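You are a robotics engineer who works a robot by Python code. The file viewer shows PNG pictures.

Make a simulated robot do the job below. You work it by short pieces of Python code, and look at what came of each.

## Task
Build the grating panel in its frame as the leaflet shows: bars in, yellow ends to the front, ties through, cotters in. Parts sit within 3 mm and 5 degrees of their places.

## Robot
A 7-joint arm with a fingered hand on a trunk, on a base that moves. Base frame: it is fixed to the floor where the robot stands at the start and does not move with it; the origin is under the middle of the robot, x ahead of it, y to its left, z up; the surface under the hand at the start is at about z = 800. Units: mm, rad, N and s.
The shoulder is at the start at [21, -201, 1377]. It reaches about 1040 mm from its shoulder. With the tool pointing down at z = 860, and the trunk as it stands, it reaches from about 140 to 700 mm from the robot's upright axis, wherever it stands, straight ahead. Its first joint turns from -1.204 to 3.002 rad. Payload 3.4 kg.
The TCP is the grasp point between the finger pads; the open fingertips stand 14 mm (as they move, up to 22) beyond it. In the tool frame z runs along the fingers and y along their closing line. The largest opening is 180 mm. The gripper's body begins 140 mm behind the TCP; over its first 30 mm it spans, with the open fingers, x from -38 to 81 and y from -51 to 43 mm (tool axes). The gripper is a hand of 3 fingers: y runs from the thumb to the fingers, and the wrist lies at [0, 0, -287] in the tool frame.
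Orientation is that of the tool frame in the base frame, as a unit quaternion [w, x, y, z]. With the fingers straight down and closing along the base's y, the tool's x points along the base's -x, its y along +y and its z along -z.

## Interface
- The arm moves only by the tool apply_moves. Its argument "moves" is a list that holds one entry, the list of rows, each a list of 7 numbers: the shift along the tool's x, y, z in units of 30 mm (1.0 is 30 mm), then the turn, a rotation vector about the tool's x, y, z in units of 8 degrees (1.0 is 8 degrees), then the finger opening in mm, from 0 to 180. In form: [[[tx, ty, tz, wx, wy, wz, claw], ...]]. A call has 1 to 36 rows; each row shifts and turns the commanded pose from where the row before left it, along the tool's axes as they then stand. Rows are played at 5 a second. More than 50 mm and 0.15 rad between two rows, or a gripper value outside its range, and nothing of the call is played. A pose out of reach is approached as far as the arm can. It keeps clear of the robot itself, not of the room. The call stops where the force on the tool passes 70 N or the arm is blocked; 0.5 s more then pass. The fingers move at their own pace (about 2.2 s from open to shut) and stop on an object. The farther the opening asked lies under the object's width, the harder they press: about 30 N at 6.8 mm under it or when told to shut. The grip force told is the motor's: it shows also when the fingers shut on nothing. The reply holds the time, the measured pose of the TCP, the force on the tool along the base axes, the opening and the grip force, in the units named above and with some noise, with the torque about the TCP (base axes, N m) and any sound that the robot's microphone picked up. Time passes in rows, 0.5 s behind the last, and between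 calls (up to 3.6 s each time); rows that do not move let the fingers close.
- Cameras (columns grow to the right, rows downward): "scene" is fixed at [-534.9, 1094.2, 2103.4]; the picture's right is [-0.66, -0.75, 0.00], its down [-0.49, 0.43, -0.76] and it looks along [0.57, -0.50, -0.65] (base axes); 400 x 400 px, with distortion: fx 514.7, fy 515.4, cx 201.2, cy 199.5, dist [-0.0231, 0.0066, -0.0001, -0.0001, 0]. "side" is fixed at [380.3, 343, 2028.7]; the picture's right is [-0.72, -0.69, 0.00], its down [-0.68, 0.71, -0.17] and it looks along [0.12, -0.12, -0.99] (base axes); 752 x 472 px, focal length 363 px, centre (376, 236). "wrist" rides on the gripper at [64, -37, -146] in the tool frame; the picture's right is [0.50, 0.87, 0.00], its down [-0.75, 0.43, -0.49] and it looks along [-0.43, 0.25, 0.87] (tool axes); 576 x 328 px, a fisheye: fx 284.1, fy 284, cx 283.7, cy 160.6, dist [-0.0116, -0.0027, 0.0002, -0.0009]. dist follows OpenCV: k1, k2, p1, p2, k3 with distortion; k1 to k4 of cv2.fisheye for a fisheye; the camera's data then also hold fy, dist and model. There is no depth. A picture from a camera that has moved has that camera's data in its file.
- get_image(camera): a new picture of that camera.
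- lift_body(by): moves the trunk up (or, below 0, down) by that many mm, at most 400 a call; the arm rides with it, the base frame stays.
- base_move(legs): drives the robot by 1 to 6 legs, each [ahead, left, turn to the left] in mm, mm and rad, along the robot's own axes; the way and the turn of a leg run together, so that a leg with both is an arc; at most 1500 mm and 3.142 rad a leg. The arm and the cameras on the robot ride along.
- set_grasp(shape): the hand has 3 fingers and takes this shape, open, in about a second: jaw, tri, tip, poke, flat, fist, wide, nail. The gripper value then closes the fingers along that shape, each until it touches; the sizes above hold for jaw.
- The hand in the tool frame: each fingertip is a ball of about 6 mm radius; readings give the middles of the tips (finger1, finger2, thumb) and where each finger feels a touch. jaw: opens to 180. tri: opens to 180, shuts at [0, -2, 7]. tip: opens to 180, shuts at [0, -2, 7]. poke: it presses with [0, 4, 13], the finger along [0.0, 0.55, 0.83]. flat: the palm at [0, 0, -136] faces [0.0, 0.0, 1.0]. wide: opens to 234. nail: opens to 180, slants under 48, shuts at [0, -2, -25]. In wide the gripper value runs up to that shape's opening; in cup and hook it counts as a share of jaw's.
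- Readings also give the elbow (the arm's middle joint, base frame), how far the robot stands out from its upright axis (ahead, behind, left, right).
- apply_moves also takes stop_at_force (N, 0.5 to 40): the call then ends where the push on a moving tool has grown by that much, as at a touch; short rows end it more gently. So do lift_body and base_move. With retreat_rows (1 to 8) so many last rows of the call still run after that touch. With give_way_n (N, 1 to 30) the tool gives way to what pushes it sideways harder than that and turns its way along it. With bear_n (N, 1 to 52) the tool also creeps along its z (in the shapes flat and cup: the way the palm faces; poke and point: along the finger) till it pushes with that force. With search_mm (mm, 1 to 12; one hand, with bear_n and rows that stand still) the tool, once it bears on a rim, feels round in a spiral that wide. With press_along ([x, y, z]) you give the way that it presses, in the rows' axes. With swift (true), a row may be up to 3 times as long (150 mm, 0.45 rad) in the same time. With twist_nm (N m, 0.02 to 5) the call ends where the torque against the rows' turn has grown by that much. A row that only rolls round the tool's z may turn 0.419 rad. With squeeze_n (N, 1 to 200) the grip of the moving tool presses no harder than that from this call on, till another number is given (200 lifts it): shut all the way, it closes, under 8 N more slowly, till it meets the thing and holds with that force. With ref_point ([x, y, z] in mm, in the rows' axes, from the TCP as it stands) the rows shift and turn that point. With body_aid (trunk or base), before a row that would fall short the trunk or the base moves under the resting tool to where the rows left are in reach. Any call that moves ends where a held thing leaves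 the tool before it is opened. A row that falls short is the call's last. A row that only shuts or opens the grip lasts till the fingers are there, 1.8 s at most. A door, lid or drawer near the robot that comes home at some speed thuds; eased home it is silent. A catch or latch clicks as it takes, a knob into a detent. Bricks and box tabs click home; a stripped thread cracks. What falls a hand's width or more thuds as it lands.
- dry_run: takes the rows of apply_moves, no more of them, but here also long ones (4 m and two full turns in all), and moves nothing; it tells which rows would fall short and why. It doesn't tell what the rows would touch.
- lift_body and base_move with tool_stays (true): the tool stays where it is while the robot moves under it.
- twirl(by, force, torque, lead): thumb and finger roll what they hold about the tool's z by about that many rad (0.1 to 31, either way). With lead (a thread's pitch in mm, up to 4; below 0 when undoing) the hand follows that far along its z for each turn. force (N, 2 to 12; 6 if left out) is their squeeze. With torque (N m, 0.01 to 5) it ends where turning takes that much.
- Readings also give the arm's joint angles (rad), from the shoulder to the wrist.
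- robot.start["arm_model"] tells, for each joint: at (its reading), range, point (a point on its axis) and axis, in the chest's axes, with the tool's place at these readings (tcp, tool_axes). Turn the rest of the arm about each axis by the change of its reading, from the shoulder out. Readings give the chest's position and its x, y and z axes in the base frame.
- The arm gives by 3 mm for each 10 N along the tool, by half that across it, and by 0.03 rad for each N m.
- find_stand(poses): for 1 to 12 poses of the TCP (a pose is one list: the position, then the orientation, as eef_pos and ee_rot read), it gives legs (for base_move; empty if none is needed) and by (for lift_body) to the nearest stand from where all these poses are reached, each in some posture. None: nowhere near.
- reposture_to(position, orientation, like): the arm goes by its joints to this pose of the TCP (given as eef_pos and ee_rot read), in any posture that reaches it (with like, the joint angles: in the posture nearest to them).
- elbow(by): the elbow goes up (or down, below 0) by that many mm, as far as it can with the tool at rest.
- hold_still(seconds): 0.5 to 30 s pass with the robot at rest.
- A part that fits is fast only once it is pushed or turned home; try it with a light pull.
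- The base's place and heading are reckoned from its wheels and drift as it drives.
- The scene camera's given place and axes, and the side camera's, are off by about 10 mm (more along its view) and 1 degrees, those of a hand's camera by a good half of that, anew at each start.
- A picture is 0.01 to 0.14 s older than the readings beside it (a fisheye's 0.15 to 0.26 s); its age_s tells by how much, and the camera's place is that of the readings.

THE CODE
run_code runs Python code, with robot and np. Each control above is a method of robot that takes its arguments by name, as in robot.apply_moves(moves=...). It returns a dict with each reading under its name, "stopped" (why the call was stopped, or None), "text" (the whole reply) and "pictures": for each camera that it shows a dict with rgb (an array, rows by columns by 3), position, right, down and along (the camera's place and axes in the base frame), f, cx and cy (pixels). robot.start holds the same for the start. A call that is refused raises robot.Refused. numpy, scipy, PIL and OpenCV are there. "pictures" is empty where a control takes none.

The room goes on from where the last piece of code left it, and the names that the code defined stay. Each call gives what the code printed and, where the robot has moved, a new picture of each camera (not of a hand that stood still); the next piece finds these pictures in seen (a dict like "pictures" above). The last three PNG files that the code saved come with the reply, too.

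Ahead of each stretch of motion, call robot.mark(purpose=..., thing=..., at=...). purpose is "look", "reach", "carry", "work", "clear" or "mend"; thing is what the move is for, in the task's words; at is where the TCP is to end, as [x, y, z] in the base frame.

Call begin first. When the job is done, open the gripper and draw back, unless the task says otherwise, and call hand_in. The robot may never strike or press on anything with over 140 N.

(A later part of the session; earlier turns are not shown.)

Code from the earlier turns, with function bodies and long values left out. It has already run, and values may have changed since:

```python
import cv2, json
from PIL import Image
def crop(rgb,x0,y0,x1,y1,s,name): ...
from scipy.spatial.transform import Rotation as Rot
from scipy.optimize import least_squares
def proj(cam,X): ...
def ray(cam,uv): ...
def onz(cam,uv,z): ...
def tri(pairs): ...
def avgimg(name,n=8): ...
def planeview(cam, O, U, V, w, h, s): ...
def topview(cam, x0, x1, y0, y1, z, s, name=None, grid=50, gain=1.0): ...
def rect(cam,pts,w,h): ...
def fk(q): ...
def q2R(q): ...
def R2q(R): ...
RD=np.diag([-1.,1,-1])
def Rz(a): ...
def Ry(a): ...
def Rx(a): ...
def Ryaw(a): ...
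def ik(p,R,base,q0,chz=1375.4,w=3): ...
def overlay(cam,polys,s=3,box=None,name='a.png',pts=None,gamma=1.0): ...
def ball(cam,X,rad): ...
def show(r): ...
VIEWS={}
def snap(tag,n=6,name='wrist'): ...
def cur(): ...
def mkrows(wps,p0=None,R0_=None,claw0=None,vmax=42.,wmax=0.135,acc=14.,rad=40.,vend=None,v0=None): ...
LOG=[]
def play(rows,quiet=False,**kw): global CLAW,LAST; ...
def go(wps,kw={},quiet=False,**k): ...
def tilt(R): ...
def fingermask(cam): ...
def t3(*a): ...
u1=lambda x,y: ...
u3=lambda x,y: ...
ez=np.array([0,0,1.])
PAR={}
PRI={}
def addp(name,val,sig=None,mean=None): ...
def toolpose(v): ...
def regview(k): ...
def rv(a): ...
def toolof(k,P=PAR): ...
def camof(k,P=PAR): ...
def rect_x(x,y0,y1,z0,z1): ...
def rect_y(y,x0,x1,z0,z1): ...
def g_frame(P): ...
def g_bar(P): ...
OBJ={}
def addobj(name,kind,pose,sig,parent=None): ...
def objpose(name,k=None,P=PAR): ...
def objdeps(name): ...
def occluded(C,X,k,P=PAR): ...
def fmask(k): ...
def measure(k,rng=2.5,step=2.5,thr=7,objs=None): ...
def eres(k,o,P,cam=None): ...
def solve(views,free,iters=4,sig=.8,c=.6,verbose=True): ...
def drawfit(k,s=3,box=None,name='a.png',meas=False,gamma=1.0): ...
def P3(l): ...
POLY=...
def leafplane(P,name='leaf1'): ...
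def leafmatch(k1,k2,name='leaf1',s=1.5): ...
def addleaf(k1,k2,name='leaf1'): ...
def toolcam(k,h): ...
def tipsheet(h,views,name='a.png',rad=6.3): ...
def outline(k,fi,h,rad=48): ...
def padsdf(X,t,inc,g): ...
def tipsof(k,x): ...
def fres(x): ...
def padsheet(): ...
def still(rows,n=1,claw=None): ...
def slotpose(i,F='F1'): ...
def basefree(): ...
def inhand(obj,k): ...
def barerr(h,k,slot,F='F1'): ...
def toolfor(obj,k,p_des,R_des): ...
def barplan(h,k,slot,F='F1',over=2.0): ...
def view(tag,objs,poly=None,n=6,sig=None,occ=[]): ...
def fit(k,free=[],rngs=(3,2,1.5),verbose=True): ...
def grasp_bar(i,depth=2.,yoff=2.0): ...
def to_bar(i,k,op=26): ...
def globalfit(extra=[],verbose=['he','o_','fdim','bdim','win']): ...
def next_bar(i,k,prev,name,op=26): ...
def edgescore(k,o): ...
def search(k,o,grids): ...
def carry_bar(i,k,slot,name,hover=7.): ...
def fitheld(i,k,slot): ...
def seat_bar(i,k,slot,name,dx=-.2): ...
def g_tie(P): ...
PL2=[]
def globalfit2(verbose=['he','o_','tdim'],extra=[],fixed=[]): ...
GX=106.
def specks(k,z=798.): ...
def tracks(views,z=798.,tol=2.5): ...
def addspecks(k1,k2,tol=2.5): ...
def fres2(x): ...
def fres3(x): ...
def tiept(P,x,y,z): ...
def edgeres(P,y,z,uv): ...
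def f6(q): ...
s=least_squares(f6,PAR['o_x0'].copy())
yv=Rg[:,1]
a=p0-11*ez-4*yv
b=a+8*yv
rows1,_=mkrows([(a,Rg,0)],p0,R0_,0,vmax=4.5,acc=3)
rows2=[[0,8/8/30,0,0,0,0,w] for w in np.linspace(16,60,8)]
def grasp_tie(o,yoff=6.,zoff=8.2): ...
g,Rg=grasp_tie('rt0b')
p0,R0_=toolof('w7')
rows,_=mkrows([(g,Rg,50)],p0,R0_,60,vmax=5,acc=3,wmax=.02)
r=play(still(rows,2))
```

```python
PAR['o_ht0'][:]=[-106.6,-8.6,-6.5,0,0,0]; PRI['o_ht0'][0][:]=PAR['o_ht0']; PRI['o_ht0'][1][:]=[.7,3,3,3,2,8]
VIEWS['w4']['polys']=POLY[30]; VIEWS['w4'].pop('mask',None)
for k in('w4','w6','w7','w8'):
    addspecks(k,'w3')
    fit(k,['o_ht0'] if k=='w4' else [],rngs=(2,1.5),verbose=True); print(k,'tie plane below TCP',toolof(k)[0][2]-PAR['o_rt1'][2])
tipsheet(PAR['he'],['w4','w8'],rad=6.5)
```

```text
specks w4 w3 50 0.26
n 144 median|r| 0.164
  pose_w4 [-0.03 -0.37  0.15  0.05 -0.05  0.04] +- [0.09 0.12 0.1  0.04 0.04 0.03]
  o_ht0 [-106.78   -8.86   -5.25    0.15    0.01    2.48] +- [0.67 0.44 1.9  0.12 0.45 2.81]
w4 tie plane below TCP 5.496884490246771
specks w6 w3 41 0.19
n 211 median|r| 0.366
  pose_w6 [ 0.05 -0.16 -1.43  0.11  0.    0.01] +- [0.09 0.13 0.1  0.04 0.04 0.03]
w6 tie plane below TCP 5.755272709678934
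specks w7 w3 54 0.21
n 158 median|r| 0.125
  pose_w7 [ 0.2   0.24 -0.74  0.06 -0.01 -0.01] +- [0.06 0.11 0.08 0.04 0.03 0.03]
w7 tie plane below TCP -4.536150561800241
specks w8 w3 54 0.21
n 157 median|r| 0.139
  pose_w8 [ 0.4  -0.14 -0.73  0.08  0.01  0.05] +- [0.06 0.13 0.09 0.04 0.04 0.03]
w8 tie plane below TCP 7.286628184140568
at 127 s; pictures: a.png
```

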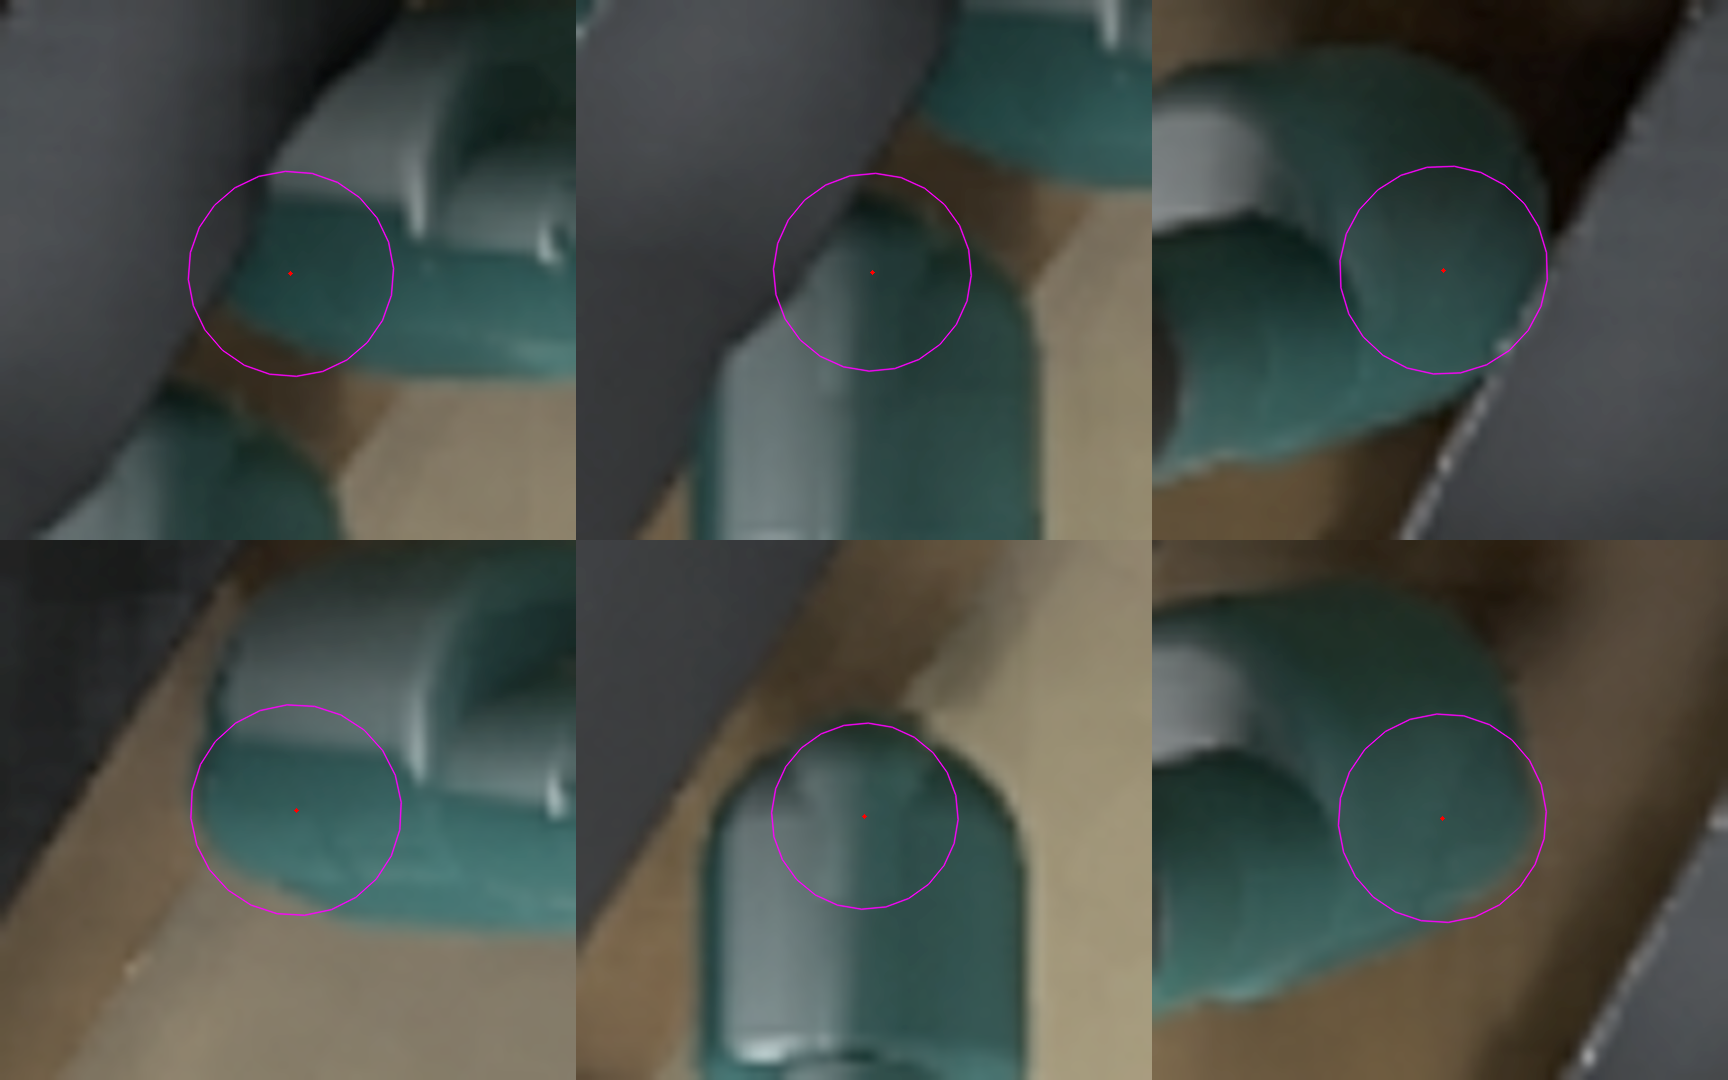

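```python
robot.mark(purpose='reach',thing='first tie',at=g.tolist())
r=play([[0,0,-.6/30,0,0,0,40]]+[[0,0,0,0,0,0,0]]*4,squeeze_n=6)
view('w9',['F2','rt1','rt2'],30); addspecks('w9','w3'); fit('w9')
addobj('ht0b','tie',inhand('rt0b','w9')+[0,-2,0,0,0,0],[.5,3,1.5,3,2,8],'tool'); VIEWS['w9']['objs'].append('ht0b')
search('w9','ht0b',{1:np.arange(-4,4.1,.5),3:np.arange(-3,3.1,.5)})
fit('w9',['o_ht0b'],rngs=(2,1.5)); print(inhand('rt0b','w9'))
drawfit('w9',3,name='a.png',gamma=.7);
```

```text
clock: 129.9
eef_pos: [618.1, -306.8, 838.8]
ee_rot: [0.0, -0.656, 0.755, 0.002]
force: [-0.6, -0.7, -0.3]
mean force: [-0.63, -0.35, -0.01]
torque: [-0.01, -0.04, 0.01]
gripper_width: 19.1
grip_force: 5.7
fingertips: [[3.3, 6.1, 6.8], [-9.1, 6.3, 5.6], [0.0, -22.5, 6.8]]
touch: [[2.8, 1.5, 6.3], [-8.1, 2.6, 6.5], [-0.4, -17.7, 6.9]]
joint angles: [0.908, 0.862, -1.196, 1.401, -1.96, 1.356, 0.634]
joints allow a turn about the tool's z of: [2.443, -3.665]
robot x, y, heading: [90.3, -21.7, -0.008]
chest position: [95.3, -29.4, 1376.8]
specks w9 w3 47 0.22
n 84 median|r| 0.126
  pose_w9 [ 0.18 -0.11 -0.08  0.08  0.07  0.06] +- [0.09 0.13 0.1  0.04 0.04 0.03]
search (np.float64(1054.168437507702), array([-106.46,   -7.75,   -7.65,   -0.3 ,    0.23,   -0.11])) median 409.7914640453631
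n 139 median|r| 0.122
  pose_w9 [ 0.18 -0.11 -0.08  0.08  0.07  0.06] +- [0.09 0.13 0.1  0.04 0.04 0.03]
  o_ht0b [-106.51   -8.41   -7.46   -0.01    0.13    2.89] +- [0.49 0.33 1.28 0.1  0.31 2.81]
[-106.46   -6.25   -7.65   -0.3     0.23   -0.11]
at 130 s; pictures: scene, wrist, side, a.png
```

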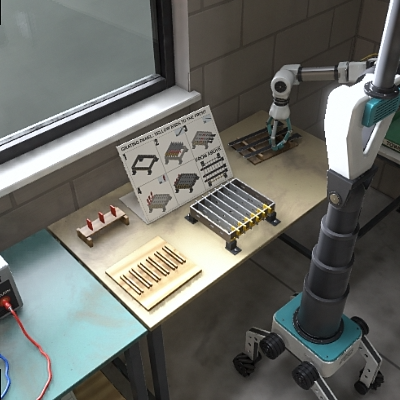

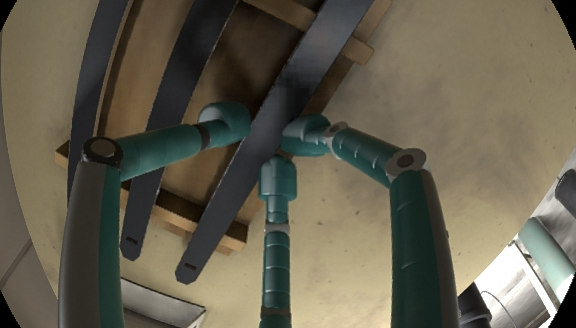

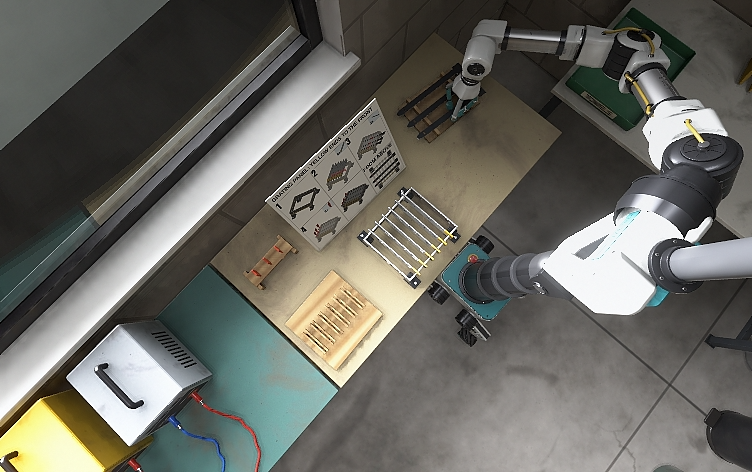

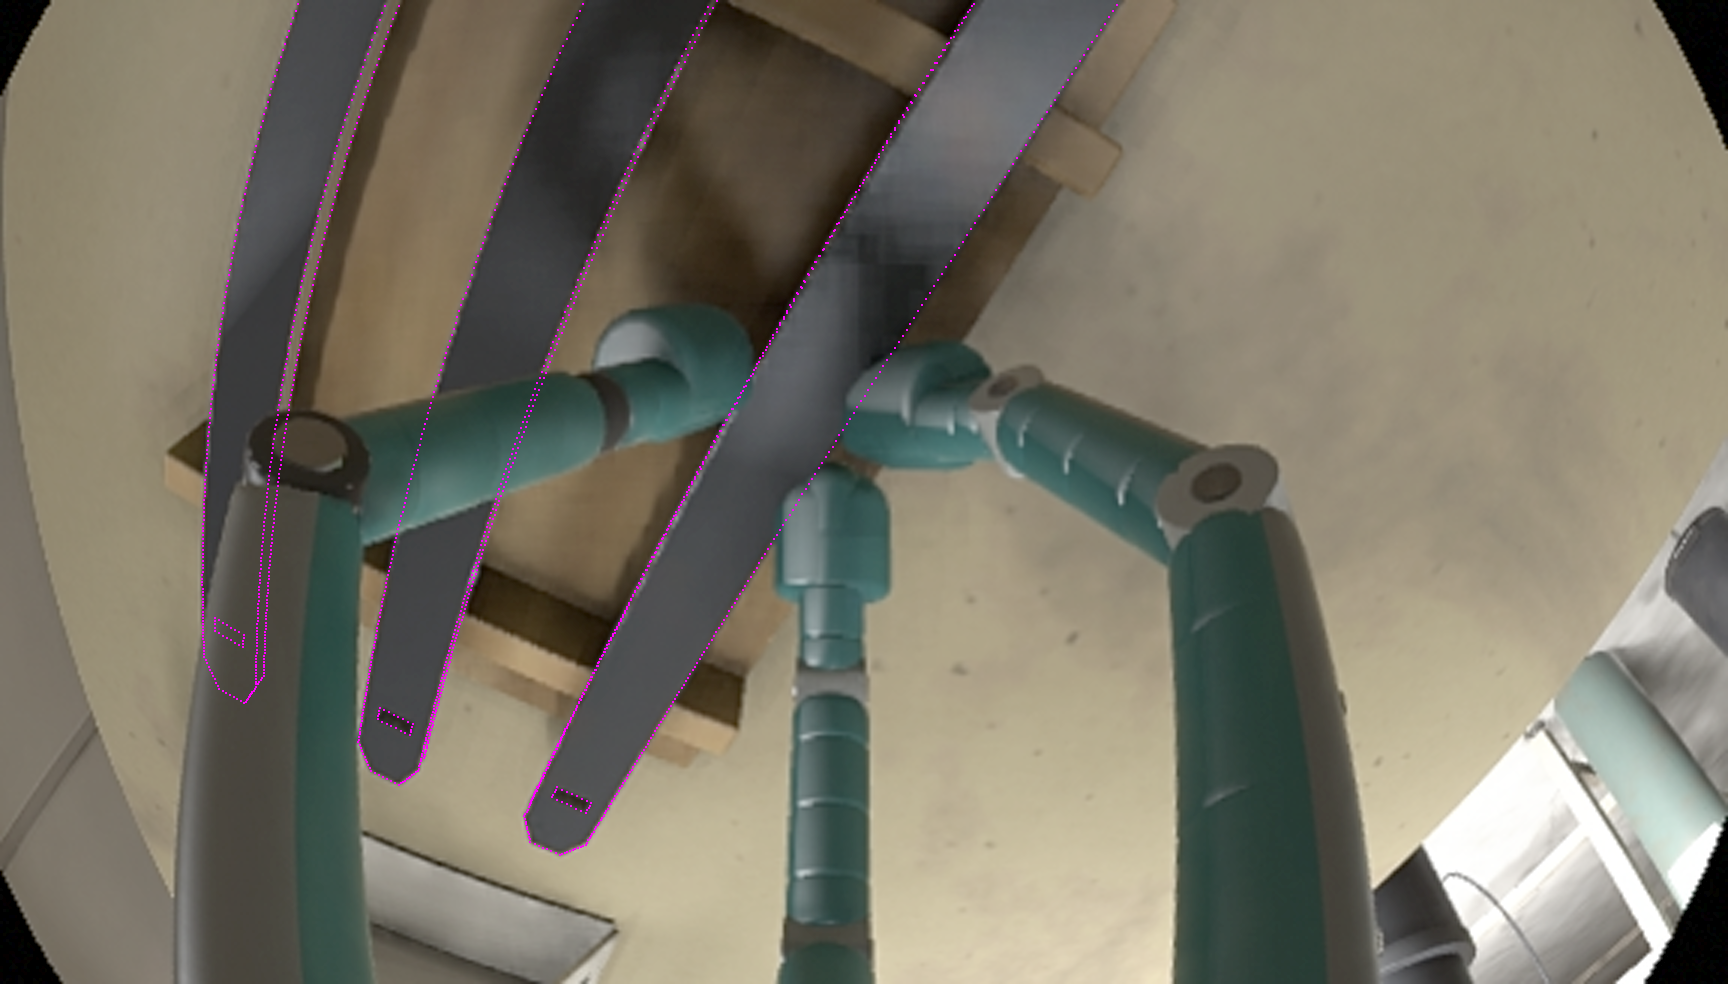

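```python
p0,R0_=toolof('w9')
rows,_=mkrows([(p0+ez*24,None,0)],p0,R0_,0,vmax=8,acc=3)
robot.mark(purpose='carry',thing='first tie',at=(p0+ez*24).tolist())
r=play(still(rows,2))
view('w10',['F2','rt1','rt2'],30); VIEWS['w10']['occ']=['ht0b']; addspecks('w10','w3'); fit('w10')
VIEWS['w10']['objs'].append('ht0b'); VIEWS['w10']['occ']=[]
PRI['o_ht0b'][0][:]=[-106.5,-8.4,-7,0,0,0]; PRI['o_ht0b'][1][:]=[.4,2,1,5,5,8]
search('w10','ht0b',{3:np.arange(-3,3.1,.5),4:np.arange(-4,4.1,.5)})
fit('w10',['o_ht0b'],rngs=(2,1.5))
drawfit('w10',3,name='a.png',gamma=.7);
```

```text
clock: 131.4
eef_pos: [618.2, -306.8, 863.8]
ee_rot: [0.0, -0.656, 0.755, 0.002]
force: [0.3, -0.2, -3.2]
mean force: [-0.09, -0.12, -2.76]
torque: [0.0, 0.03, -0.04]
gripper_width: 19.3
grip_force: 6.3
fingertips: [[2.7, 5.9, 6.7], [-9.6, 5.3, 6.2], [-0.2, -22.9, 7.8]]
touch: [[2.9, 1.2, 6.8], [-8.7, 0.7, 5.8], [0.2, -18.7, 6.6]]
joint angles: [0.934, 0.883, -1.185, 1.443, -1.944, 1.398, 0.648]
joints allow a turn about the tool's z of: [2.443, -3.665]
robot x, y, heading: [90.3, -21.7, -0.008]
chest position: [95.5, -29.6, 1376.8]
specks w10 w3 44 0.26
n 97 median|r| 0.15
  pose_w10 [ 0.18 -0.35 -1.11  0.04  0.04  0.04] +- [0.12 0.17 0.12 0.05 0.05 0.03]
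search (np.float64(783.2938242341259), array([-106.51,   -8.41,   -7.46,   -1.51,    1.63,    2.89])) median 358.837208281455
n 145 median|r| 0.168
  pose_w10 [ 0.18 -0.35 -1.11  0.04  0.04  0.04] +- [0.12 0.17 0.12 0.05 0.05 0.03]
  o_ht0b [-106.49   -4.93   -6.66   -2.36    1.95    4.16] +- [0.4  0.44 0.97 0.14 0.24 3.16]
at 131 s; pictures: scene, wrist, side, a.png
```

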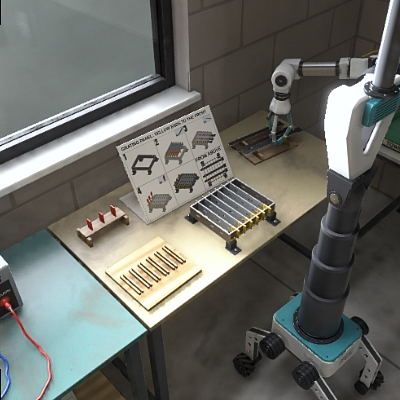

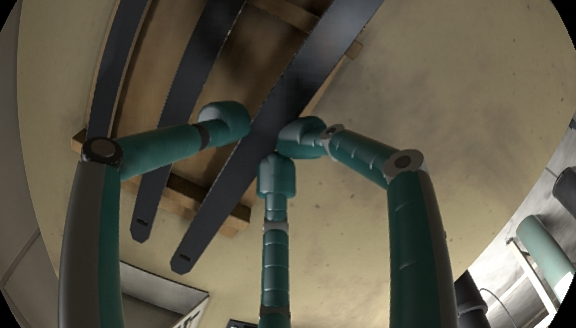

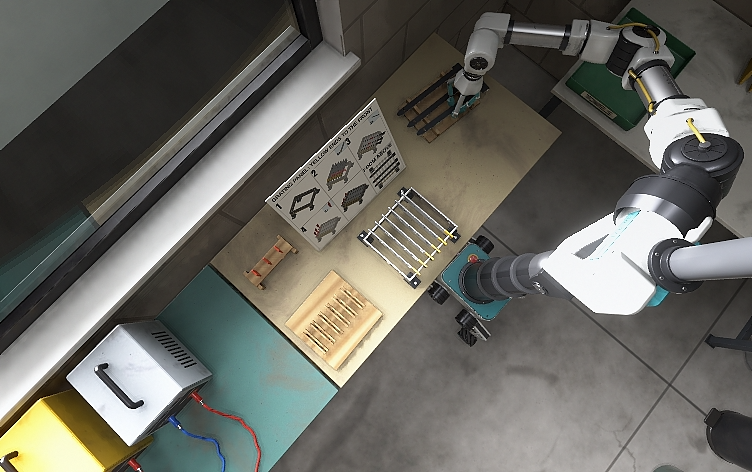

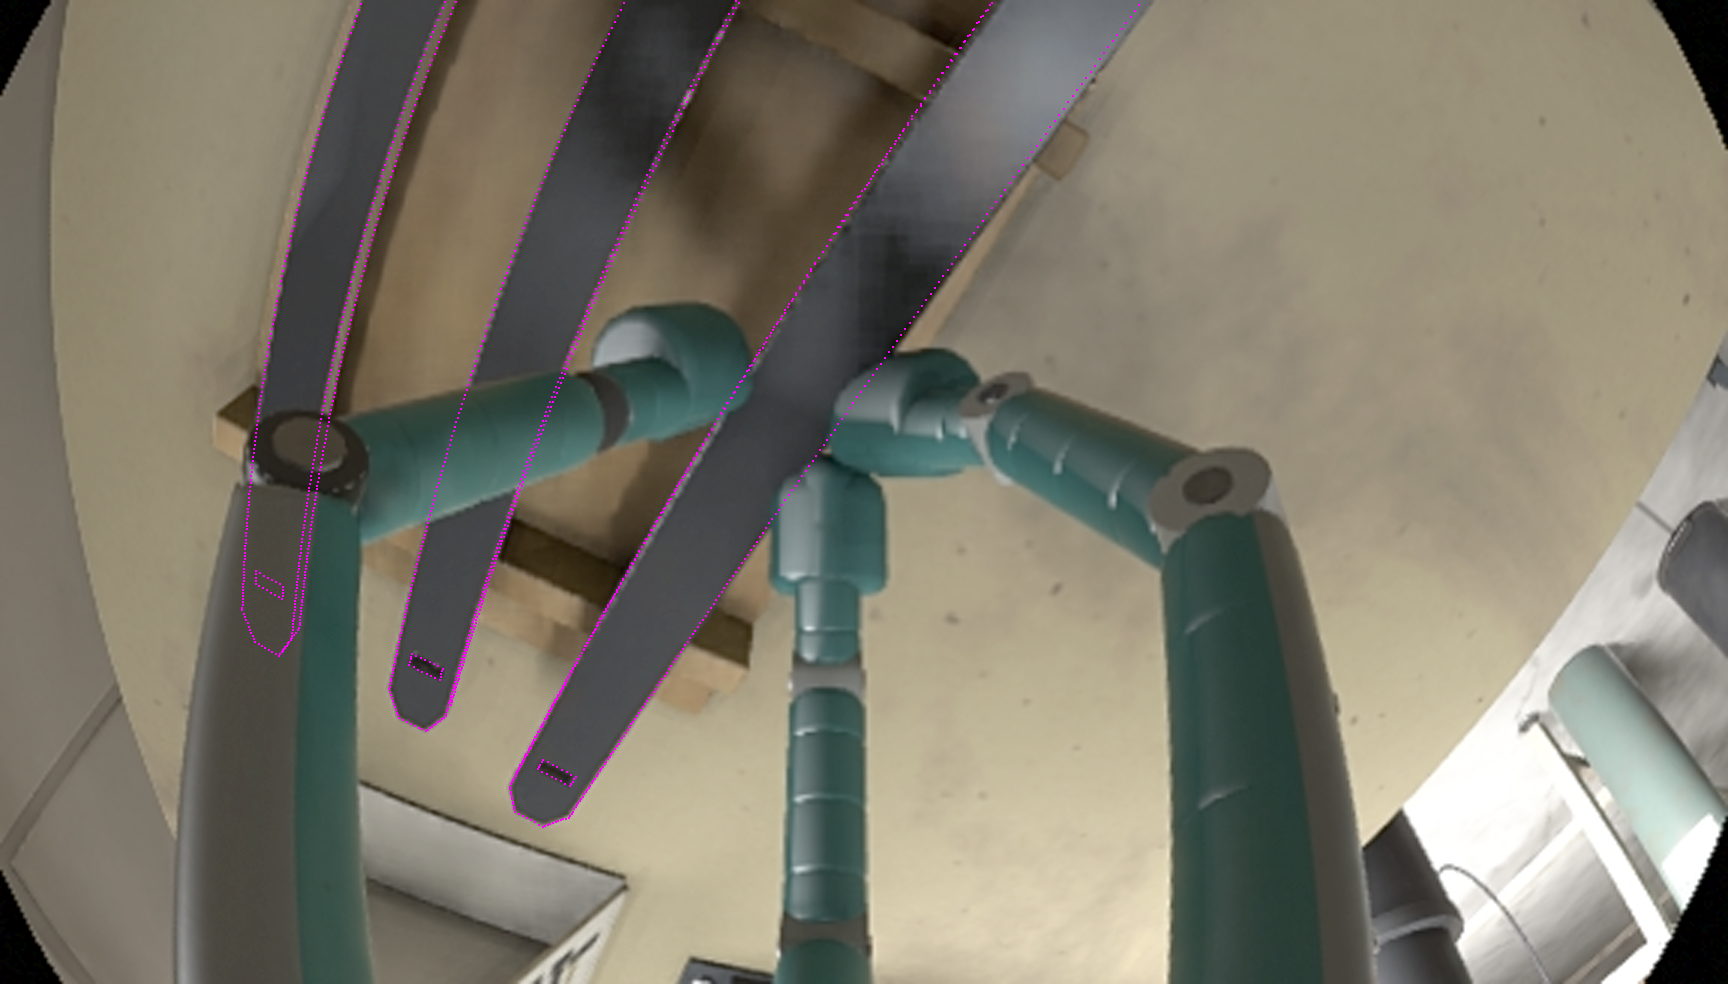

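```python
import inspect
print(VIEWS['w10']['objs'], OBJ['ht0b'], PAR['o_ht0b'], PRI['o_ht0b'])
addobj('ht0c','tie',PAR['o_ht0b'].copy(),[3,3,3,4,4,4],'tool')
W=view('w11',['ht0c','rt1','rt2'],poly=0)
print(W.keys())
fit('w11',['o_ht0c'])
print(PAR['o_ht0c'])
drawfit('w11',s=2,name='a.png',gamma=.8)
Image.fromarray(cv2.resize(W['cam']['rgb'].astype(np.uint8) if 'cam' in W else camof('w11')['rgb'].astype(np.uint8),None,fx=2,fy=2,interpolation=cv2.INTER_CUBIC)).save('b.png')
s=robot.get_image(camera='side'); print(s['text'][:600])
Image.fromarray(cv2.resize(s['pictures']['side']['rgb'],None,fx=1.5,fy=1.5,interpolation=cv2.INTER_CUBIC)).save('c.png')
```

```text
['F2', 'rt1', 'rt2', 'ht0b'] ('tie', 'tool') [-106.49   -4.93   -6.66   -2.36    1.95    4.16] (array([-106.5,   -8.4,   -7. ,    0. ,    0. ,    0. ]), array([0.4, 2. , 1. , 5. , 5. , 8. ]))
dict_keys(['position', 'right', 'down', 'along', 'f', 'cx', 'cy', 'fy', 'dist', 'model', 'age_s', 'rgb', 'rgbf', 'psd', 'rsd', 'reading', 'tp', 'tR', 'stand', 'objs', 'occ', 'polys'])
n 131 median|r| 0.129
  pose_w11 [-0.02 -0.21 -0.66 -0.03  0.07 -0.02] +- [0.23 0.62 0.46 0.13 0.14 0.1 ]
  o_ht0c [-106.     -3.73   -5.44   -2.67    2.3     3.74] +- [2.15 0.64 2.57 0.16 0.58 3.1 ]
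[-106.     -3.73   -5.44   -2.67    2.3     3.74]
taken
at 131 s; pictures: a.png, b.png, c.png
```

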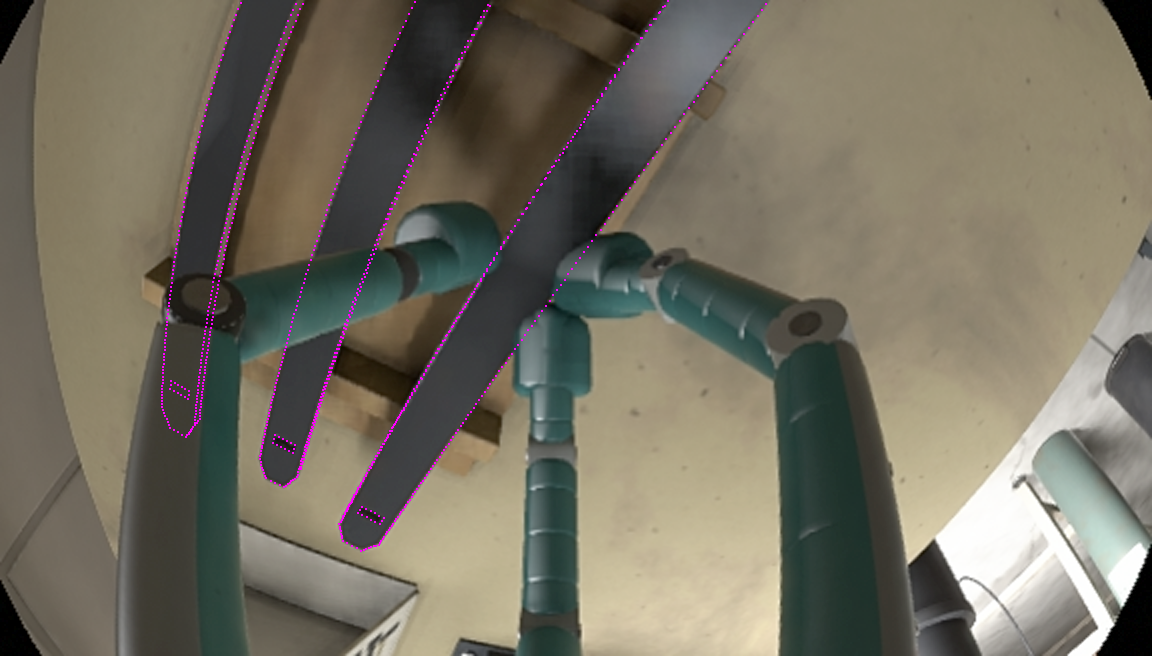

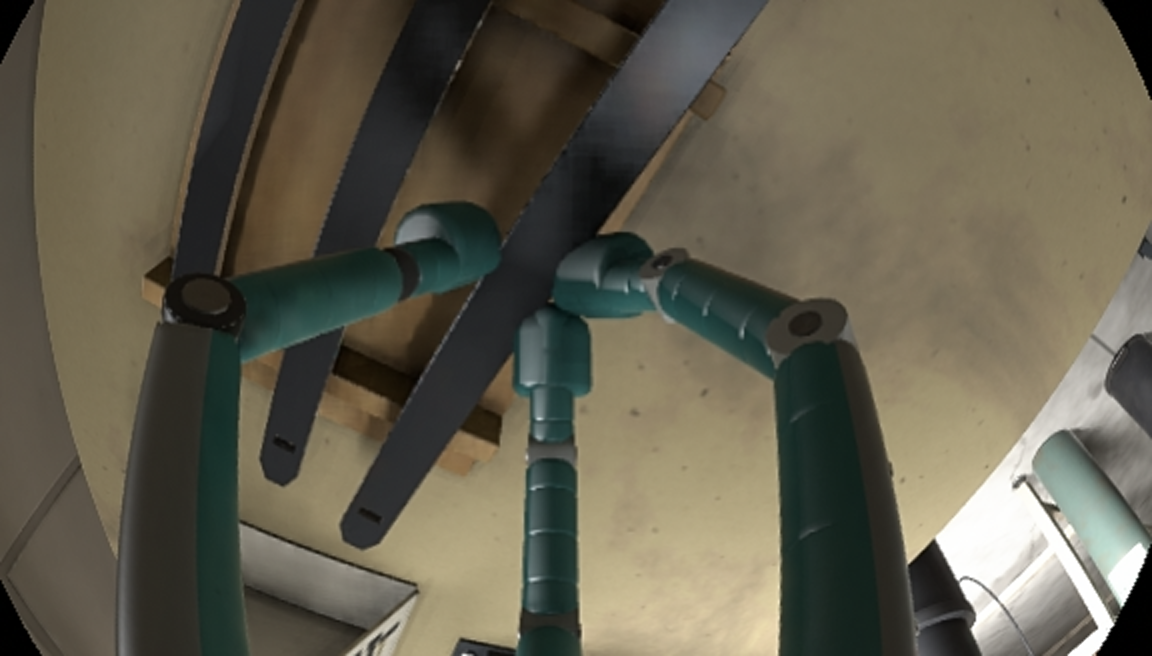

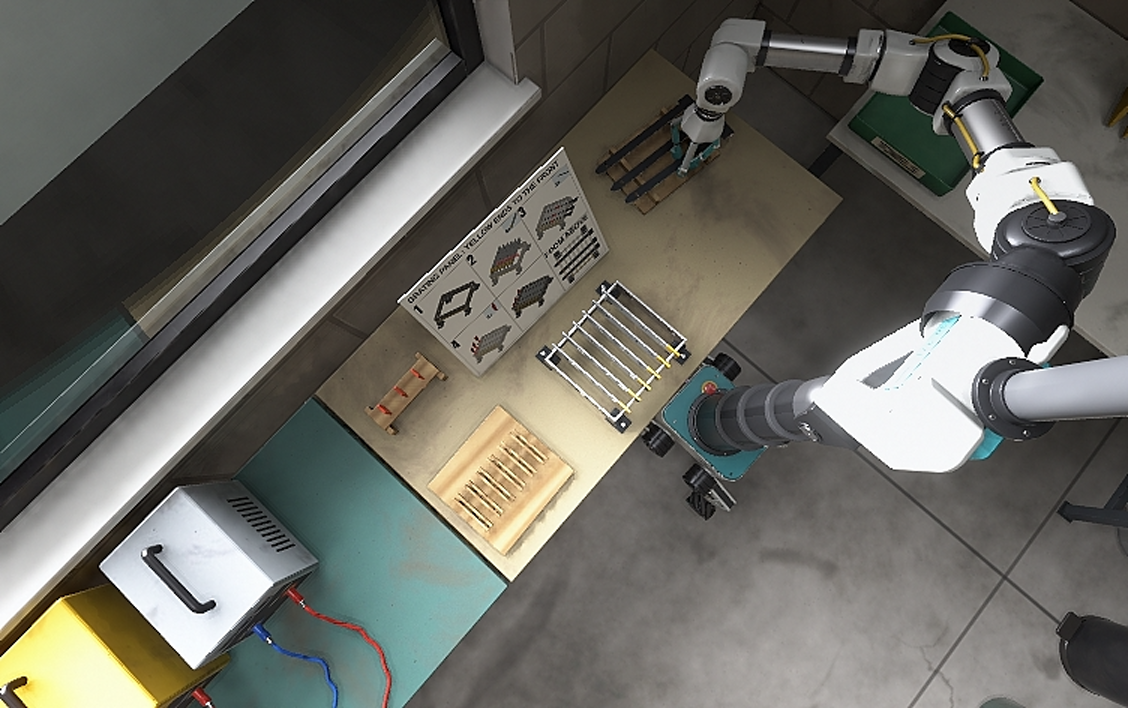

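```python
for l in LOG[-4:]:
    print({k:l[k] for k in l if k not in ('text',)})
    print()
print(PAR['o_F2'],PAR['bdim'],[ (b,np.round(PAR['o_'+b],2)) for b in PL2])
drawfit('w11',s=6,box=(150,200,260,300),name='a.png',gamma=.7)
```

```text
{'stopped': None, 'clock': 126.1, 'eef_pos': [619.0, -305.6, 826.7], 'ee_rot': [-0.001, -0.662, 0.749, -0.003], 'force': [0.2, -0.2, 0.2], 'mean force': [-0.24, -0.04, 0.02], 'torque': [0.01, 0.01, 0.03], 'gripper_width': 59.0, 'grip_force': 0.1, 'shape': 'jaw', 'fingertips': [[31.0, 17.1, 8.4], [-31.0, 18.2, 8.8], [0.2, -35.8, 5.8]], 'joint angles': [0.897, 0.852, -1.206, 1.384, -1.977, 1.333, 0.62], 'elbow': [327.3, -492.1, 1210.2], "joints allow a turn about the tool's z of": [2.443, -3.665], 'trunk travel left (down, up)': [-483.0, 60.0], 'robot x, y, heading': [90.3, -21.7, -0.008], 'stands out': [612.0, 265.0, 263.0, 556.0], 'chest position': [95.2, -29.3, 1376.8], 'chest axes': [[1.0, -0.0059, -0.0047], [0.0059, 1.0, 0.0049], [0.0047, -0.0049, 1.0]]}

{'stopped': None, 'clock': 127.4, 'eef_pos': [618.2, -306.8, 838.6], 'ee_rot': [0.0, -0.656, 0.755, 0.002], 'force': [-0.3, 0.3, -0.9], 'mean force': [0.53, 0.23, -0.31], 'torque': [-0.03, 0.01, -0.02], 'gripper_width': 48.8, 'grip_force': 0.0, 'shape': 'jaw', 'fingertips': [[26.3, 16.1, 7.1], [-27.5, 15.9, 6.9], [-0.2, -31.2, 7.9]], 'joint angles': [0.908, 0.862, -1.196, 1.4, -1.96, 1.354, 0.632], 'elbow': [332.1, -496.8, 1221.0], "joints allow a turn about the tool's z of": [2.443, -3.665], 'trunk travel left (down, up)': [-483.0, 60.0], 'robot x, y, heading': [90.3, -21.7, -0.008], 'stands out': [613.0, 265.0, 263.0, 559.0], 'chest position': [95.2, -29.3, 1376.8], 'chest axes': [[1.0, -0.0059, -0.0047], [0.0059, 1.0, 0.0049], [0.0047, -0.0049, 1.0]]}

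{'stopped': None, 'clock': 129.9, 'eef_pos': [618.1, -306.8, 838.8], 'ee_rot': [0.0, -0.656, 0.755, 0.002], 'force': [-0.6, -0.7, -0.3], 'mean force': [-0.63, -0.35, -0.01], 'torque': [-0.01, -0.04, 0.01], 'gripper_width': 19.1, 'grip_force': 5.7, 'shape': 'jaw', 'fingertips': [[3.3, 6.1, 6.8], [-9.1, 6.3, 5.6], [0.0, -22.5, 6.8]], 'touch': [[2.8, 1.5, 6.3], [-8.1, 2.6, 6.5], [-0.4, -17.7, 6.9]], 'joint angles': [0.908, 0.862, -1.196, 1.401, -1.96, 1.356, 0.634], 'elbow': [332.1, -496.8, 1221.0], "joints allow a turn about the tool's z of": [2.443, -3.665], 'trunk travel left (down, up)': [-483.0, 60.0], 'robot x, y, heading': [90.3, -21.7, -0.008], 'stands out': [613.0, 265.0, 263.0, 559.0], 'chest position': [95.3, -29.4, 1376.8], 'chest axes': [[1.0, -0.0059, -0.0048], [0.0059, 1.0, 0.005], [0.0047, -0.005, 1.0]]}

{'stopped': None, 'clock': 131.4, 'eef_pos': [618.2, -306.8, 863.8], 'ee_rot': [0.0, -0.656, 0.755, 0.002], 'force': [0.3, -0.2, -3.2], 'mean force': [-0.09, -0.12, -2.76], 'torque': [0.0, 0.03, -0.04], 'gripper_width': 19.3, 'grip_force': 6.3, 'shape': 'jaw', 'fingertips': [[2.7, 5.9, 6.7], [-9.6, 5.3, 6.2], [-0.2, -22.9, 7.8]], 'touch': [[2.9, 1.2, 6.8], [-8.7, 0.7, 5.8], [0.2, -18.7, 6.6]], 'joint angles': [0.934, 0.883, -1.185, 1.443, -1.944, 1.398, 0.648], 'elbow': [330.3, -501.5, 1224.6], "joints allow a turn about the tool's z of": [2.443, -3.665], 'trunk travel left (down, up)': [-483.0, 60.0], 'robot x, y, heading': [90.3, -21.7, -0.008], 'stands out': [612.0, 265.0, 263.0, 566.0], 'chest position': [95.5, -29.6, 1376.8], 'chest axes': [[1.0, -0.0059, -0.0049], [0.0059, 1.0, 0.0051], [0.0049, -0.0051, 1.0]]}

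[440.19 122.49 873.41   1.35  -0.02  -0.01] [216.33   4.32  35.89  96.14   5.96  11.54  32.72  22.81  17.82] [('b0', array([ -0.41, -80.31,   0.01,   0.  ,  -0.  ,   0.17])), ('b1', array([ -0.08, -48.15,  -0.  ,  -0.14,  -0.  ,   0.14])), ('b2', array([ -0.56, -15.74,  -0.  ,  -0.02,   0.  ,   0.25])), ('b3', array([ 0.01, 15.68,  0.  , -0.03,  0.  ,  0.32])), ('b4', array([-0.02, 47.68,  0.  , -0.04,  0.  ,  0.24])), ('b5', array([-0.04, 80.01,  0.  , -0.04,  0.  ,  0.23]))]
at 131 s; pictures: a.png
```

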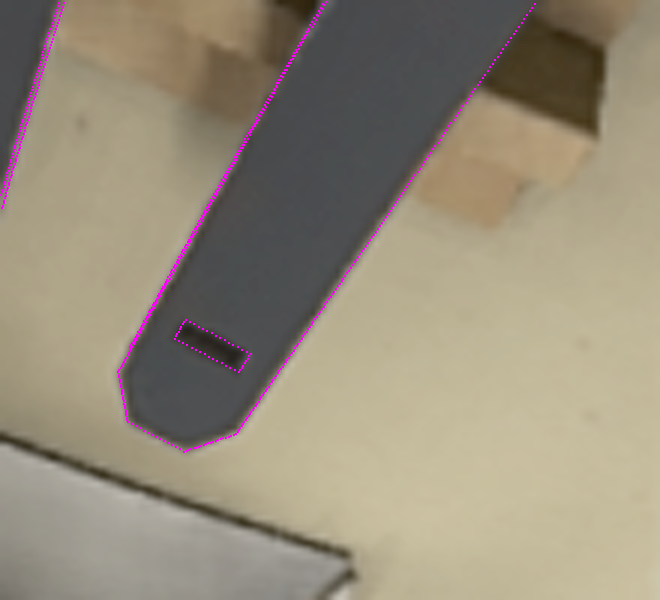

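```python
PAR['o_ht0c'][:]=[-106.4,-4.0,-5.5,-2.6,2.2,2.0]
def tie_des(i,gap,F='F2',dx=0,dz=0):
    """shoulder pose for tie in window i with tip `gap` before the outer face"""
    pF,RF=objpose(F); w=PAR['win']; L=PAR['tdim'][0]; b=PAR['fdim'][1]/2
    return pF+RF@np.array([w[i]+dx,-b-gap-L,-w[5]+dz]),RF@Rz(90)
pd,Rd=tie_des(2,8.)
pt,Rt=toolfor('ht0c','w11',pd,Rd); print(pt,tilt(Rt))
p0,R0=cur()
rows,poses=mkrows([(pt+np.array([45,-75,3]),None,0,26),(pt,Rt,0,20)],vmax=26,acc=8,rad=50)
rows,poses=mkrows([(pt+np.array([30,-55,2]),Rt,0,26),(pt,Rt,0,18)],vmax=26,acc=8,rad=50)
ih=PAR['o_ht0c']; Rih=Rot.from_euler('ZYX',ih[3:],degrees=True).as_matrix()
for p,R in poses: print(np.round(p,1),np.round(p+R@RD@(ih[:3]+Rih@[269,0,0]),1),np.round(p+R@RD@(ih[:3]+Rih@[-30,0,0]),1))
print(robot.dry_run(moves=[rows])['text'])
```

```text
[ 495.95 -164.57  865.  ] [94.03 -2.09 -2.12]
[ 612.8 -301.7  864. ] [ 649.5 -142.9  848.9] [ 598.  -437.2  859. ]
[ 602.1 -291.6  864.4] [ 635.  -131.9  850.1] [ 590.7 -427.4  858.8]
[ 586.2 -276.5  864.9] [ 613.4 -115.7  851.7] [ 579.7 -412.7  858.5]
[ 568.2 -259.5  865.5] [588.9 -97.6 853.6] [ 567.3 -395.8  858.2]
[ 550.2 -242.5  866.2] [564.4 -79.8 855.4] [ 555.  -378.6  858. ]
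[ 533.9 -225.5  866.5] [541.7 -62.2 856.8] [ 544.  -361.2  857.6]
[ 522.9 -211.3  866.5] [528.2 -48.  857.2] [ 535.3 -346.9  857.3]
[ 513.7 -197.   866.2] [519.  -33.7 856.9] [ 526.1 -332.6  856.9]
[ 505.5 -182.   865.6] [510.8 -18.7 856.4] [ 517.8 -317.6  856.4]
[ 499.  -170.1  865.2] [504.3  -6.8 855.9] [ 511.3 -305.7  856. ]
[ 496.  -164.6  865. ] [501.3  -1.2 855.7] [ 508.3 -300.1  855.8]
every row is in reach
fingertips at the last pose, as now bent (base frame): [[492.0, -168.0, 857.0], [491.0, -156.0, 859.0], [520.0, -163.0, 858.0]]
at 131 s; pictures: scene, wrist, side
```

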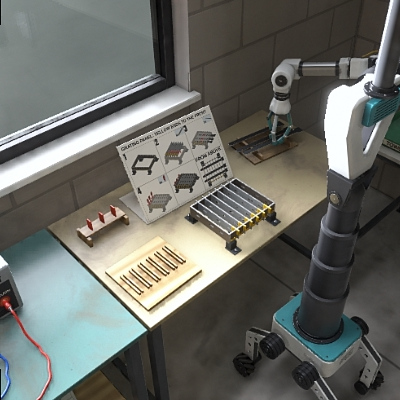

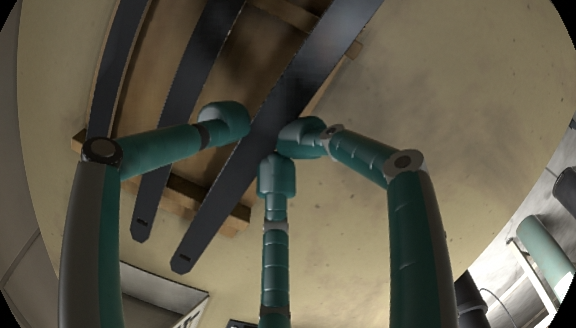

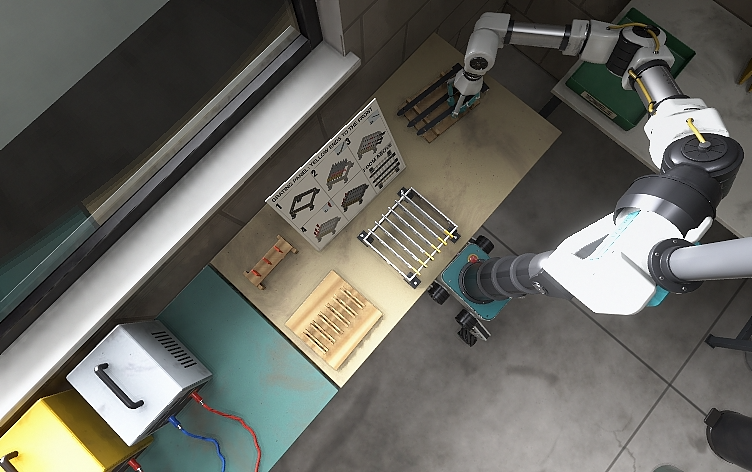

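```python
robot.mark(purpose='carry',thing='tie',at=[float(a) for a in pt])
r=play(still(rows,2),stop_at_force=None) if False else play(still(rows,2))
addobj('ht0d','tie',PAR['o_ht0c'].copy(),[.4,1.5,1.0,3,3,4],'tool')
W=view('w12',['F2']+PL2+['ht0d'],poly=0)
drawfit('w12',s=2,name='a.png',gamma=.8)
drawfit('w12',s=5,box=(100,200,300,328),name='b.png',gamma=.7)
Image.fromarray(overlay(camof('w12'),[],5,(100,200,300,328),None,gamma=.7)).save('c.png')
```

```text
clock: 134.1
eef_pos: [496.4, -164.8, 865.4]
ee_rot: [-0.026, 0.732, -0.681, -0.002]
force: [-0.4, -0.5, -2.3]
mean force: [0.29, -0.12, -2.48]
torque: [0.0, 0.01, 0.01]
gripper_width: 18.9
grip_force: 6.1
fingertips: [[2.7, 5.9, 6.7], [-9.9, 5.7, 5.2], [-0.2, -22.9, 7.8]]
touch: [[3.4, 1.3, 8.1], [-9.7, -0.3, 5.8], [0.3, -18.9, 8.8]]
joint angles: [0.848, 0.833, -1.253, 1.895, -2.103, 1.445, 0.93]
joints allow a turn about the tool's z of: [2.793, -4.014]
robot x, y, heading: [90.3, -21.7, -0.008]
chest position: [94.8, -28.1, 1376.7]
at 134 s; pictures: scene, wrist, side, a.png, b.png, c.png
```

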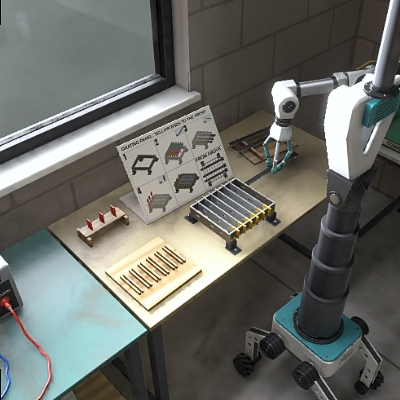

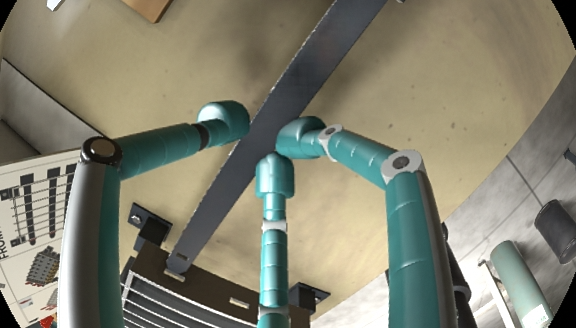

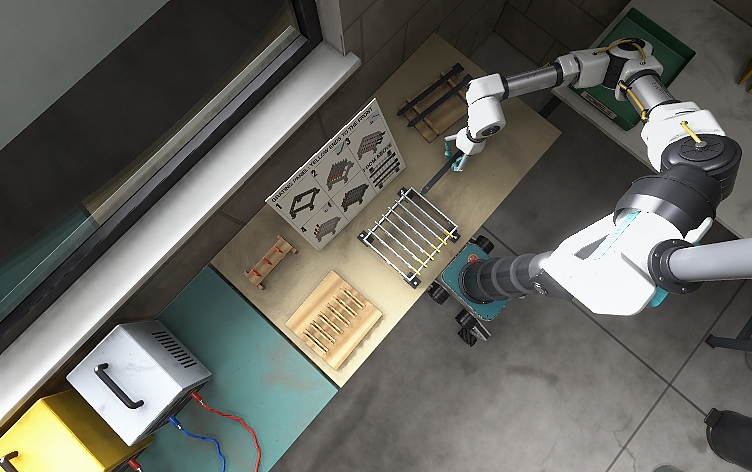

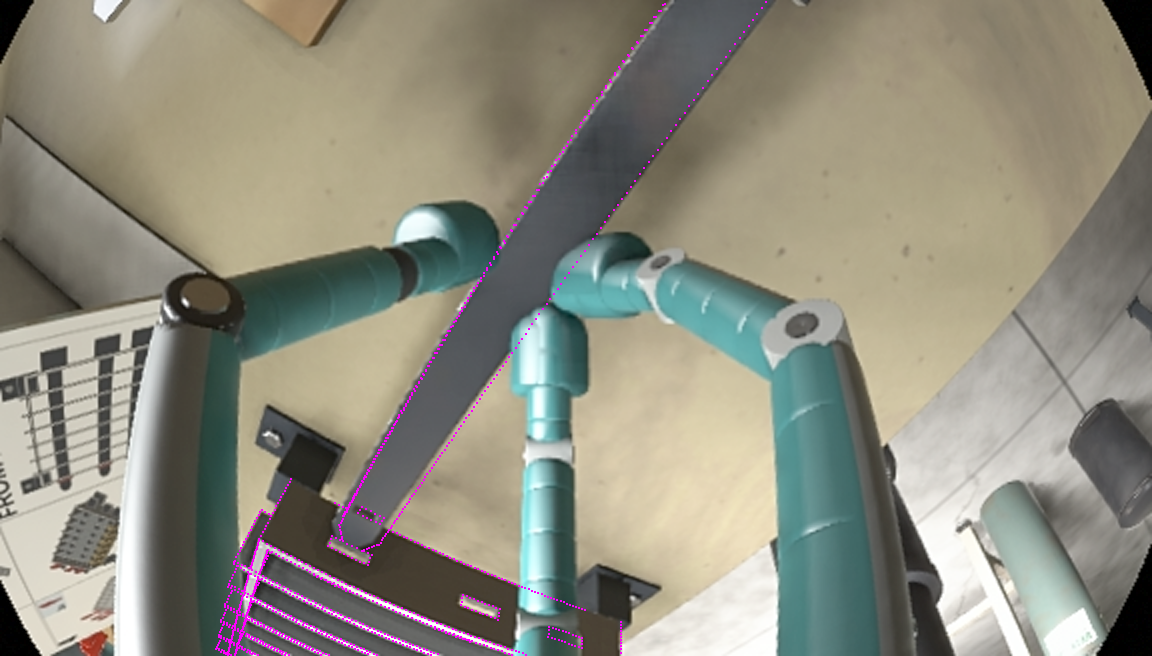

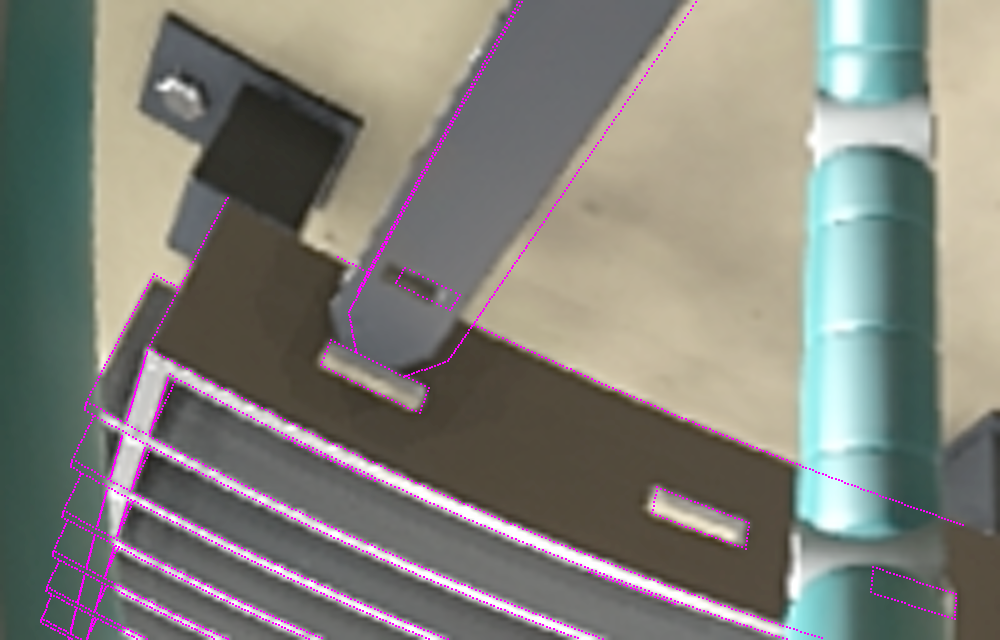

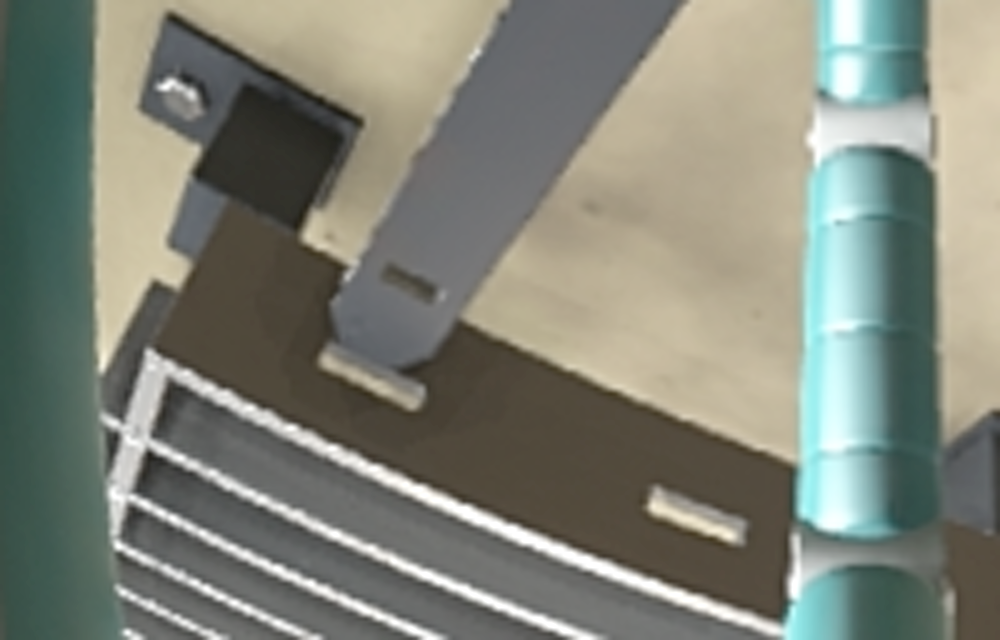

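```python
PAR['o_ht0d'][:]=[-106.4,-2.4,-5.5,-3.7,2.2,2.0]; PRI['o_ht0d'][0][:]=PAR['o_ht0d']
fit('w12',['o_ht0d'],rngs=(4,3,2,1.5))
def tierel(o,k,i,F='F2'):
    pF,RF=objpose(F,k); p,R=objpose(o,k); w=PAR['win']; b=PAR['fdim'][1]/2
    c=np.array([w[i],-b,-w[5]])
    f=lambda s: RF.T@(p+R[:,0]*s-pF)-c
    ang=Rot.from_matrix((RF@Rz(90)).T@R).as_euler('ZYX',degrees=True)
    print('tip rel window (x, y, z)',f(269).round(2),' grip',f(GX).round(2),' shoulder',f(0).round(2),' yaw,pitch,roll',ang.round(2))
tierel('ht0d','w12',2)
print(PAR['o_ht0d'])
drawfit('w12',s=2,name='a.png',gamma=.8)
drawfit('w12',s=8,box=(140,225,260,320),name='b.png',gamma=.6)
```

```text
n 149 median|r| 0.119
  pose_w12 [-0.28 -0.3   0.01 -0.    0.06  0.02] +- [0.46 0.52 0.43 0.12 0.12 0.12]
  o_ht0d [-106.4    -2.03   -5.49   -3.76    2.06    2.48] +- [0.4  0.3  0.97 0.09 0.25 3.16]
tip rel window (x, y, z) [ 3.59 -7.94  0.84]  grip [   0.65 -170.92    0.04]  shoulder [  -1.26 -276.9    -0.49]  yaw,pitch,roll [-1.03 -0.28  0.68]
[-106.4    -2.03   -5.49   -3.76    2.06    2.48]
at 134 s; pictures: a.png, b.png
```

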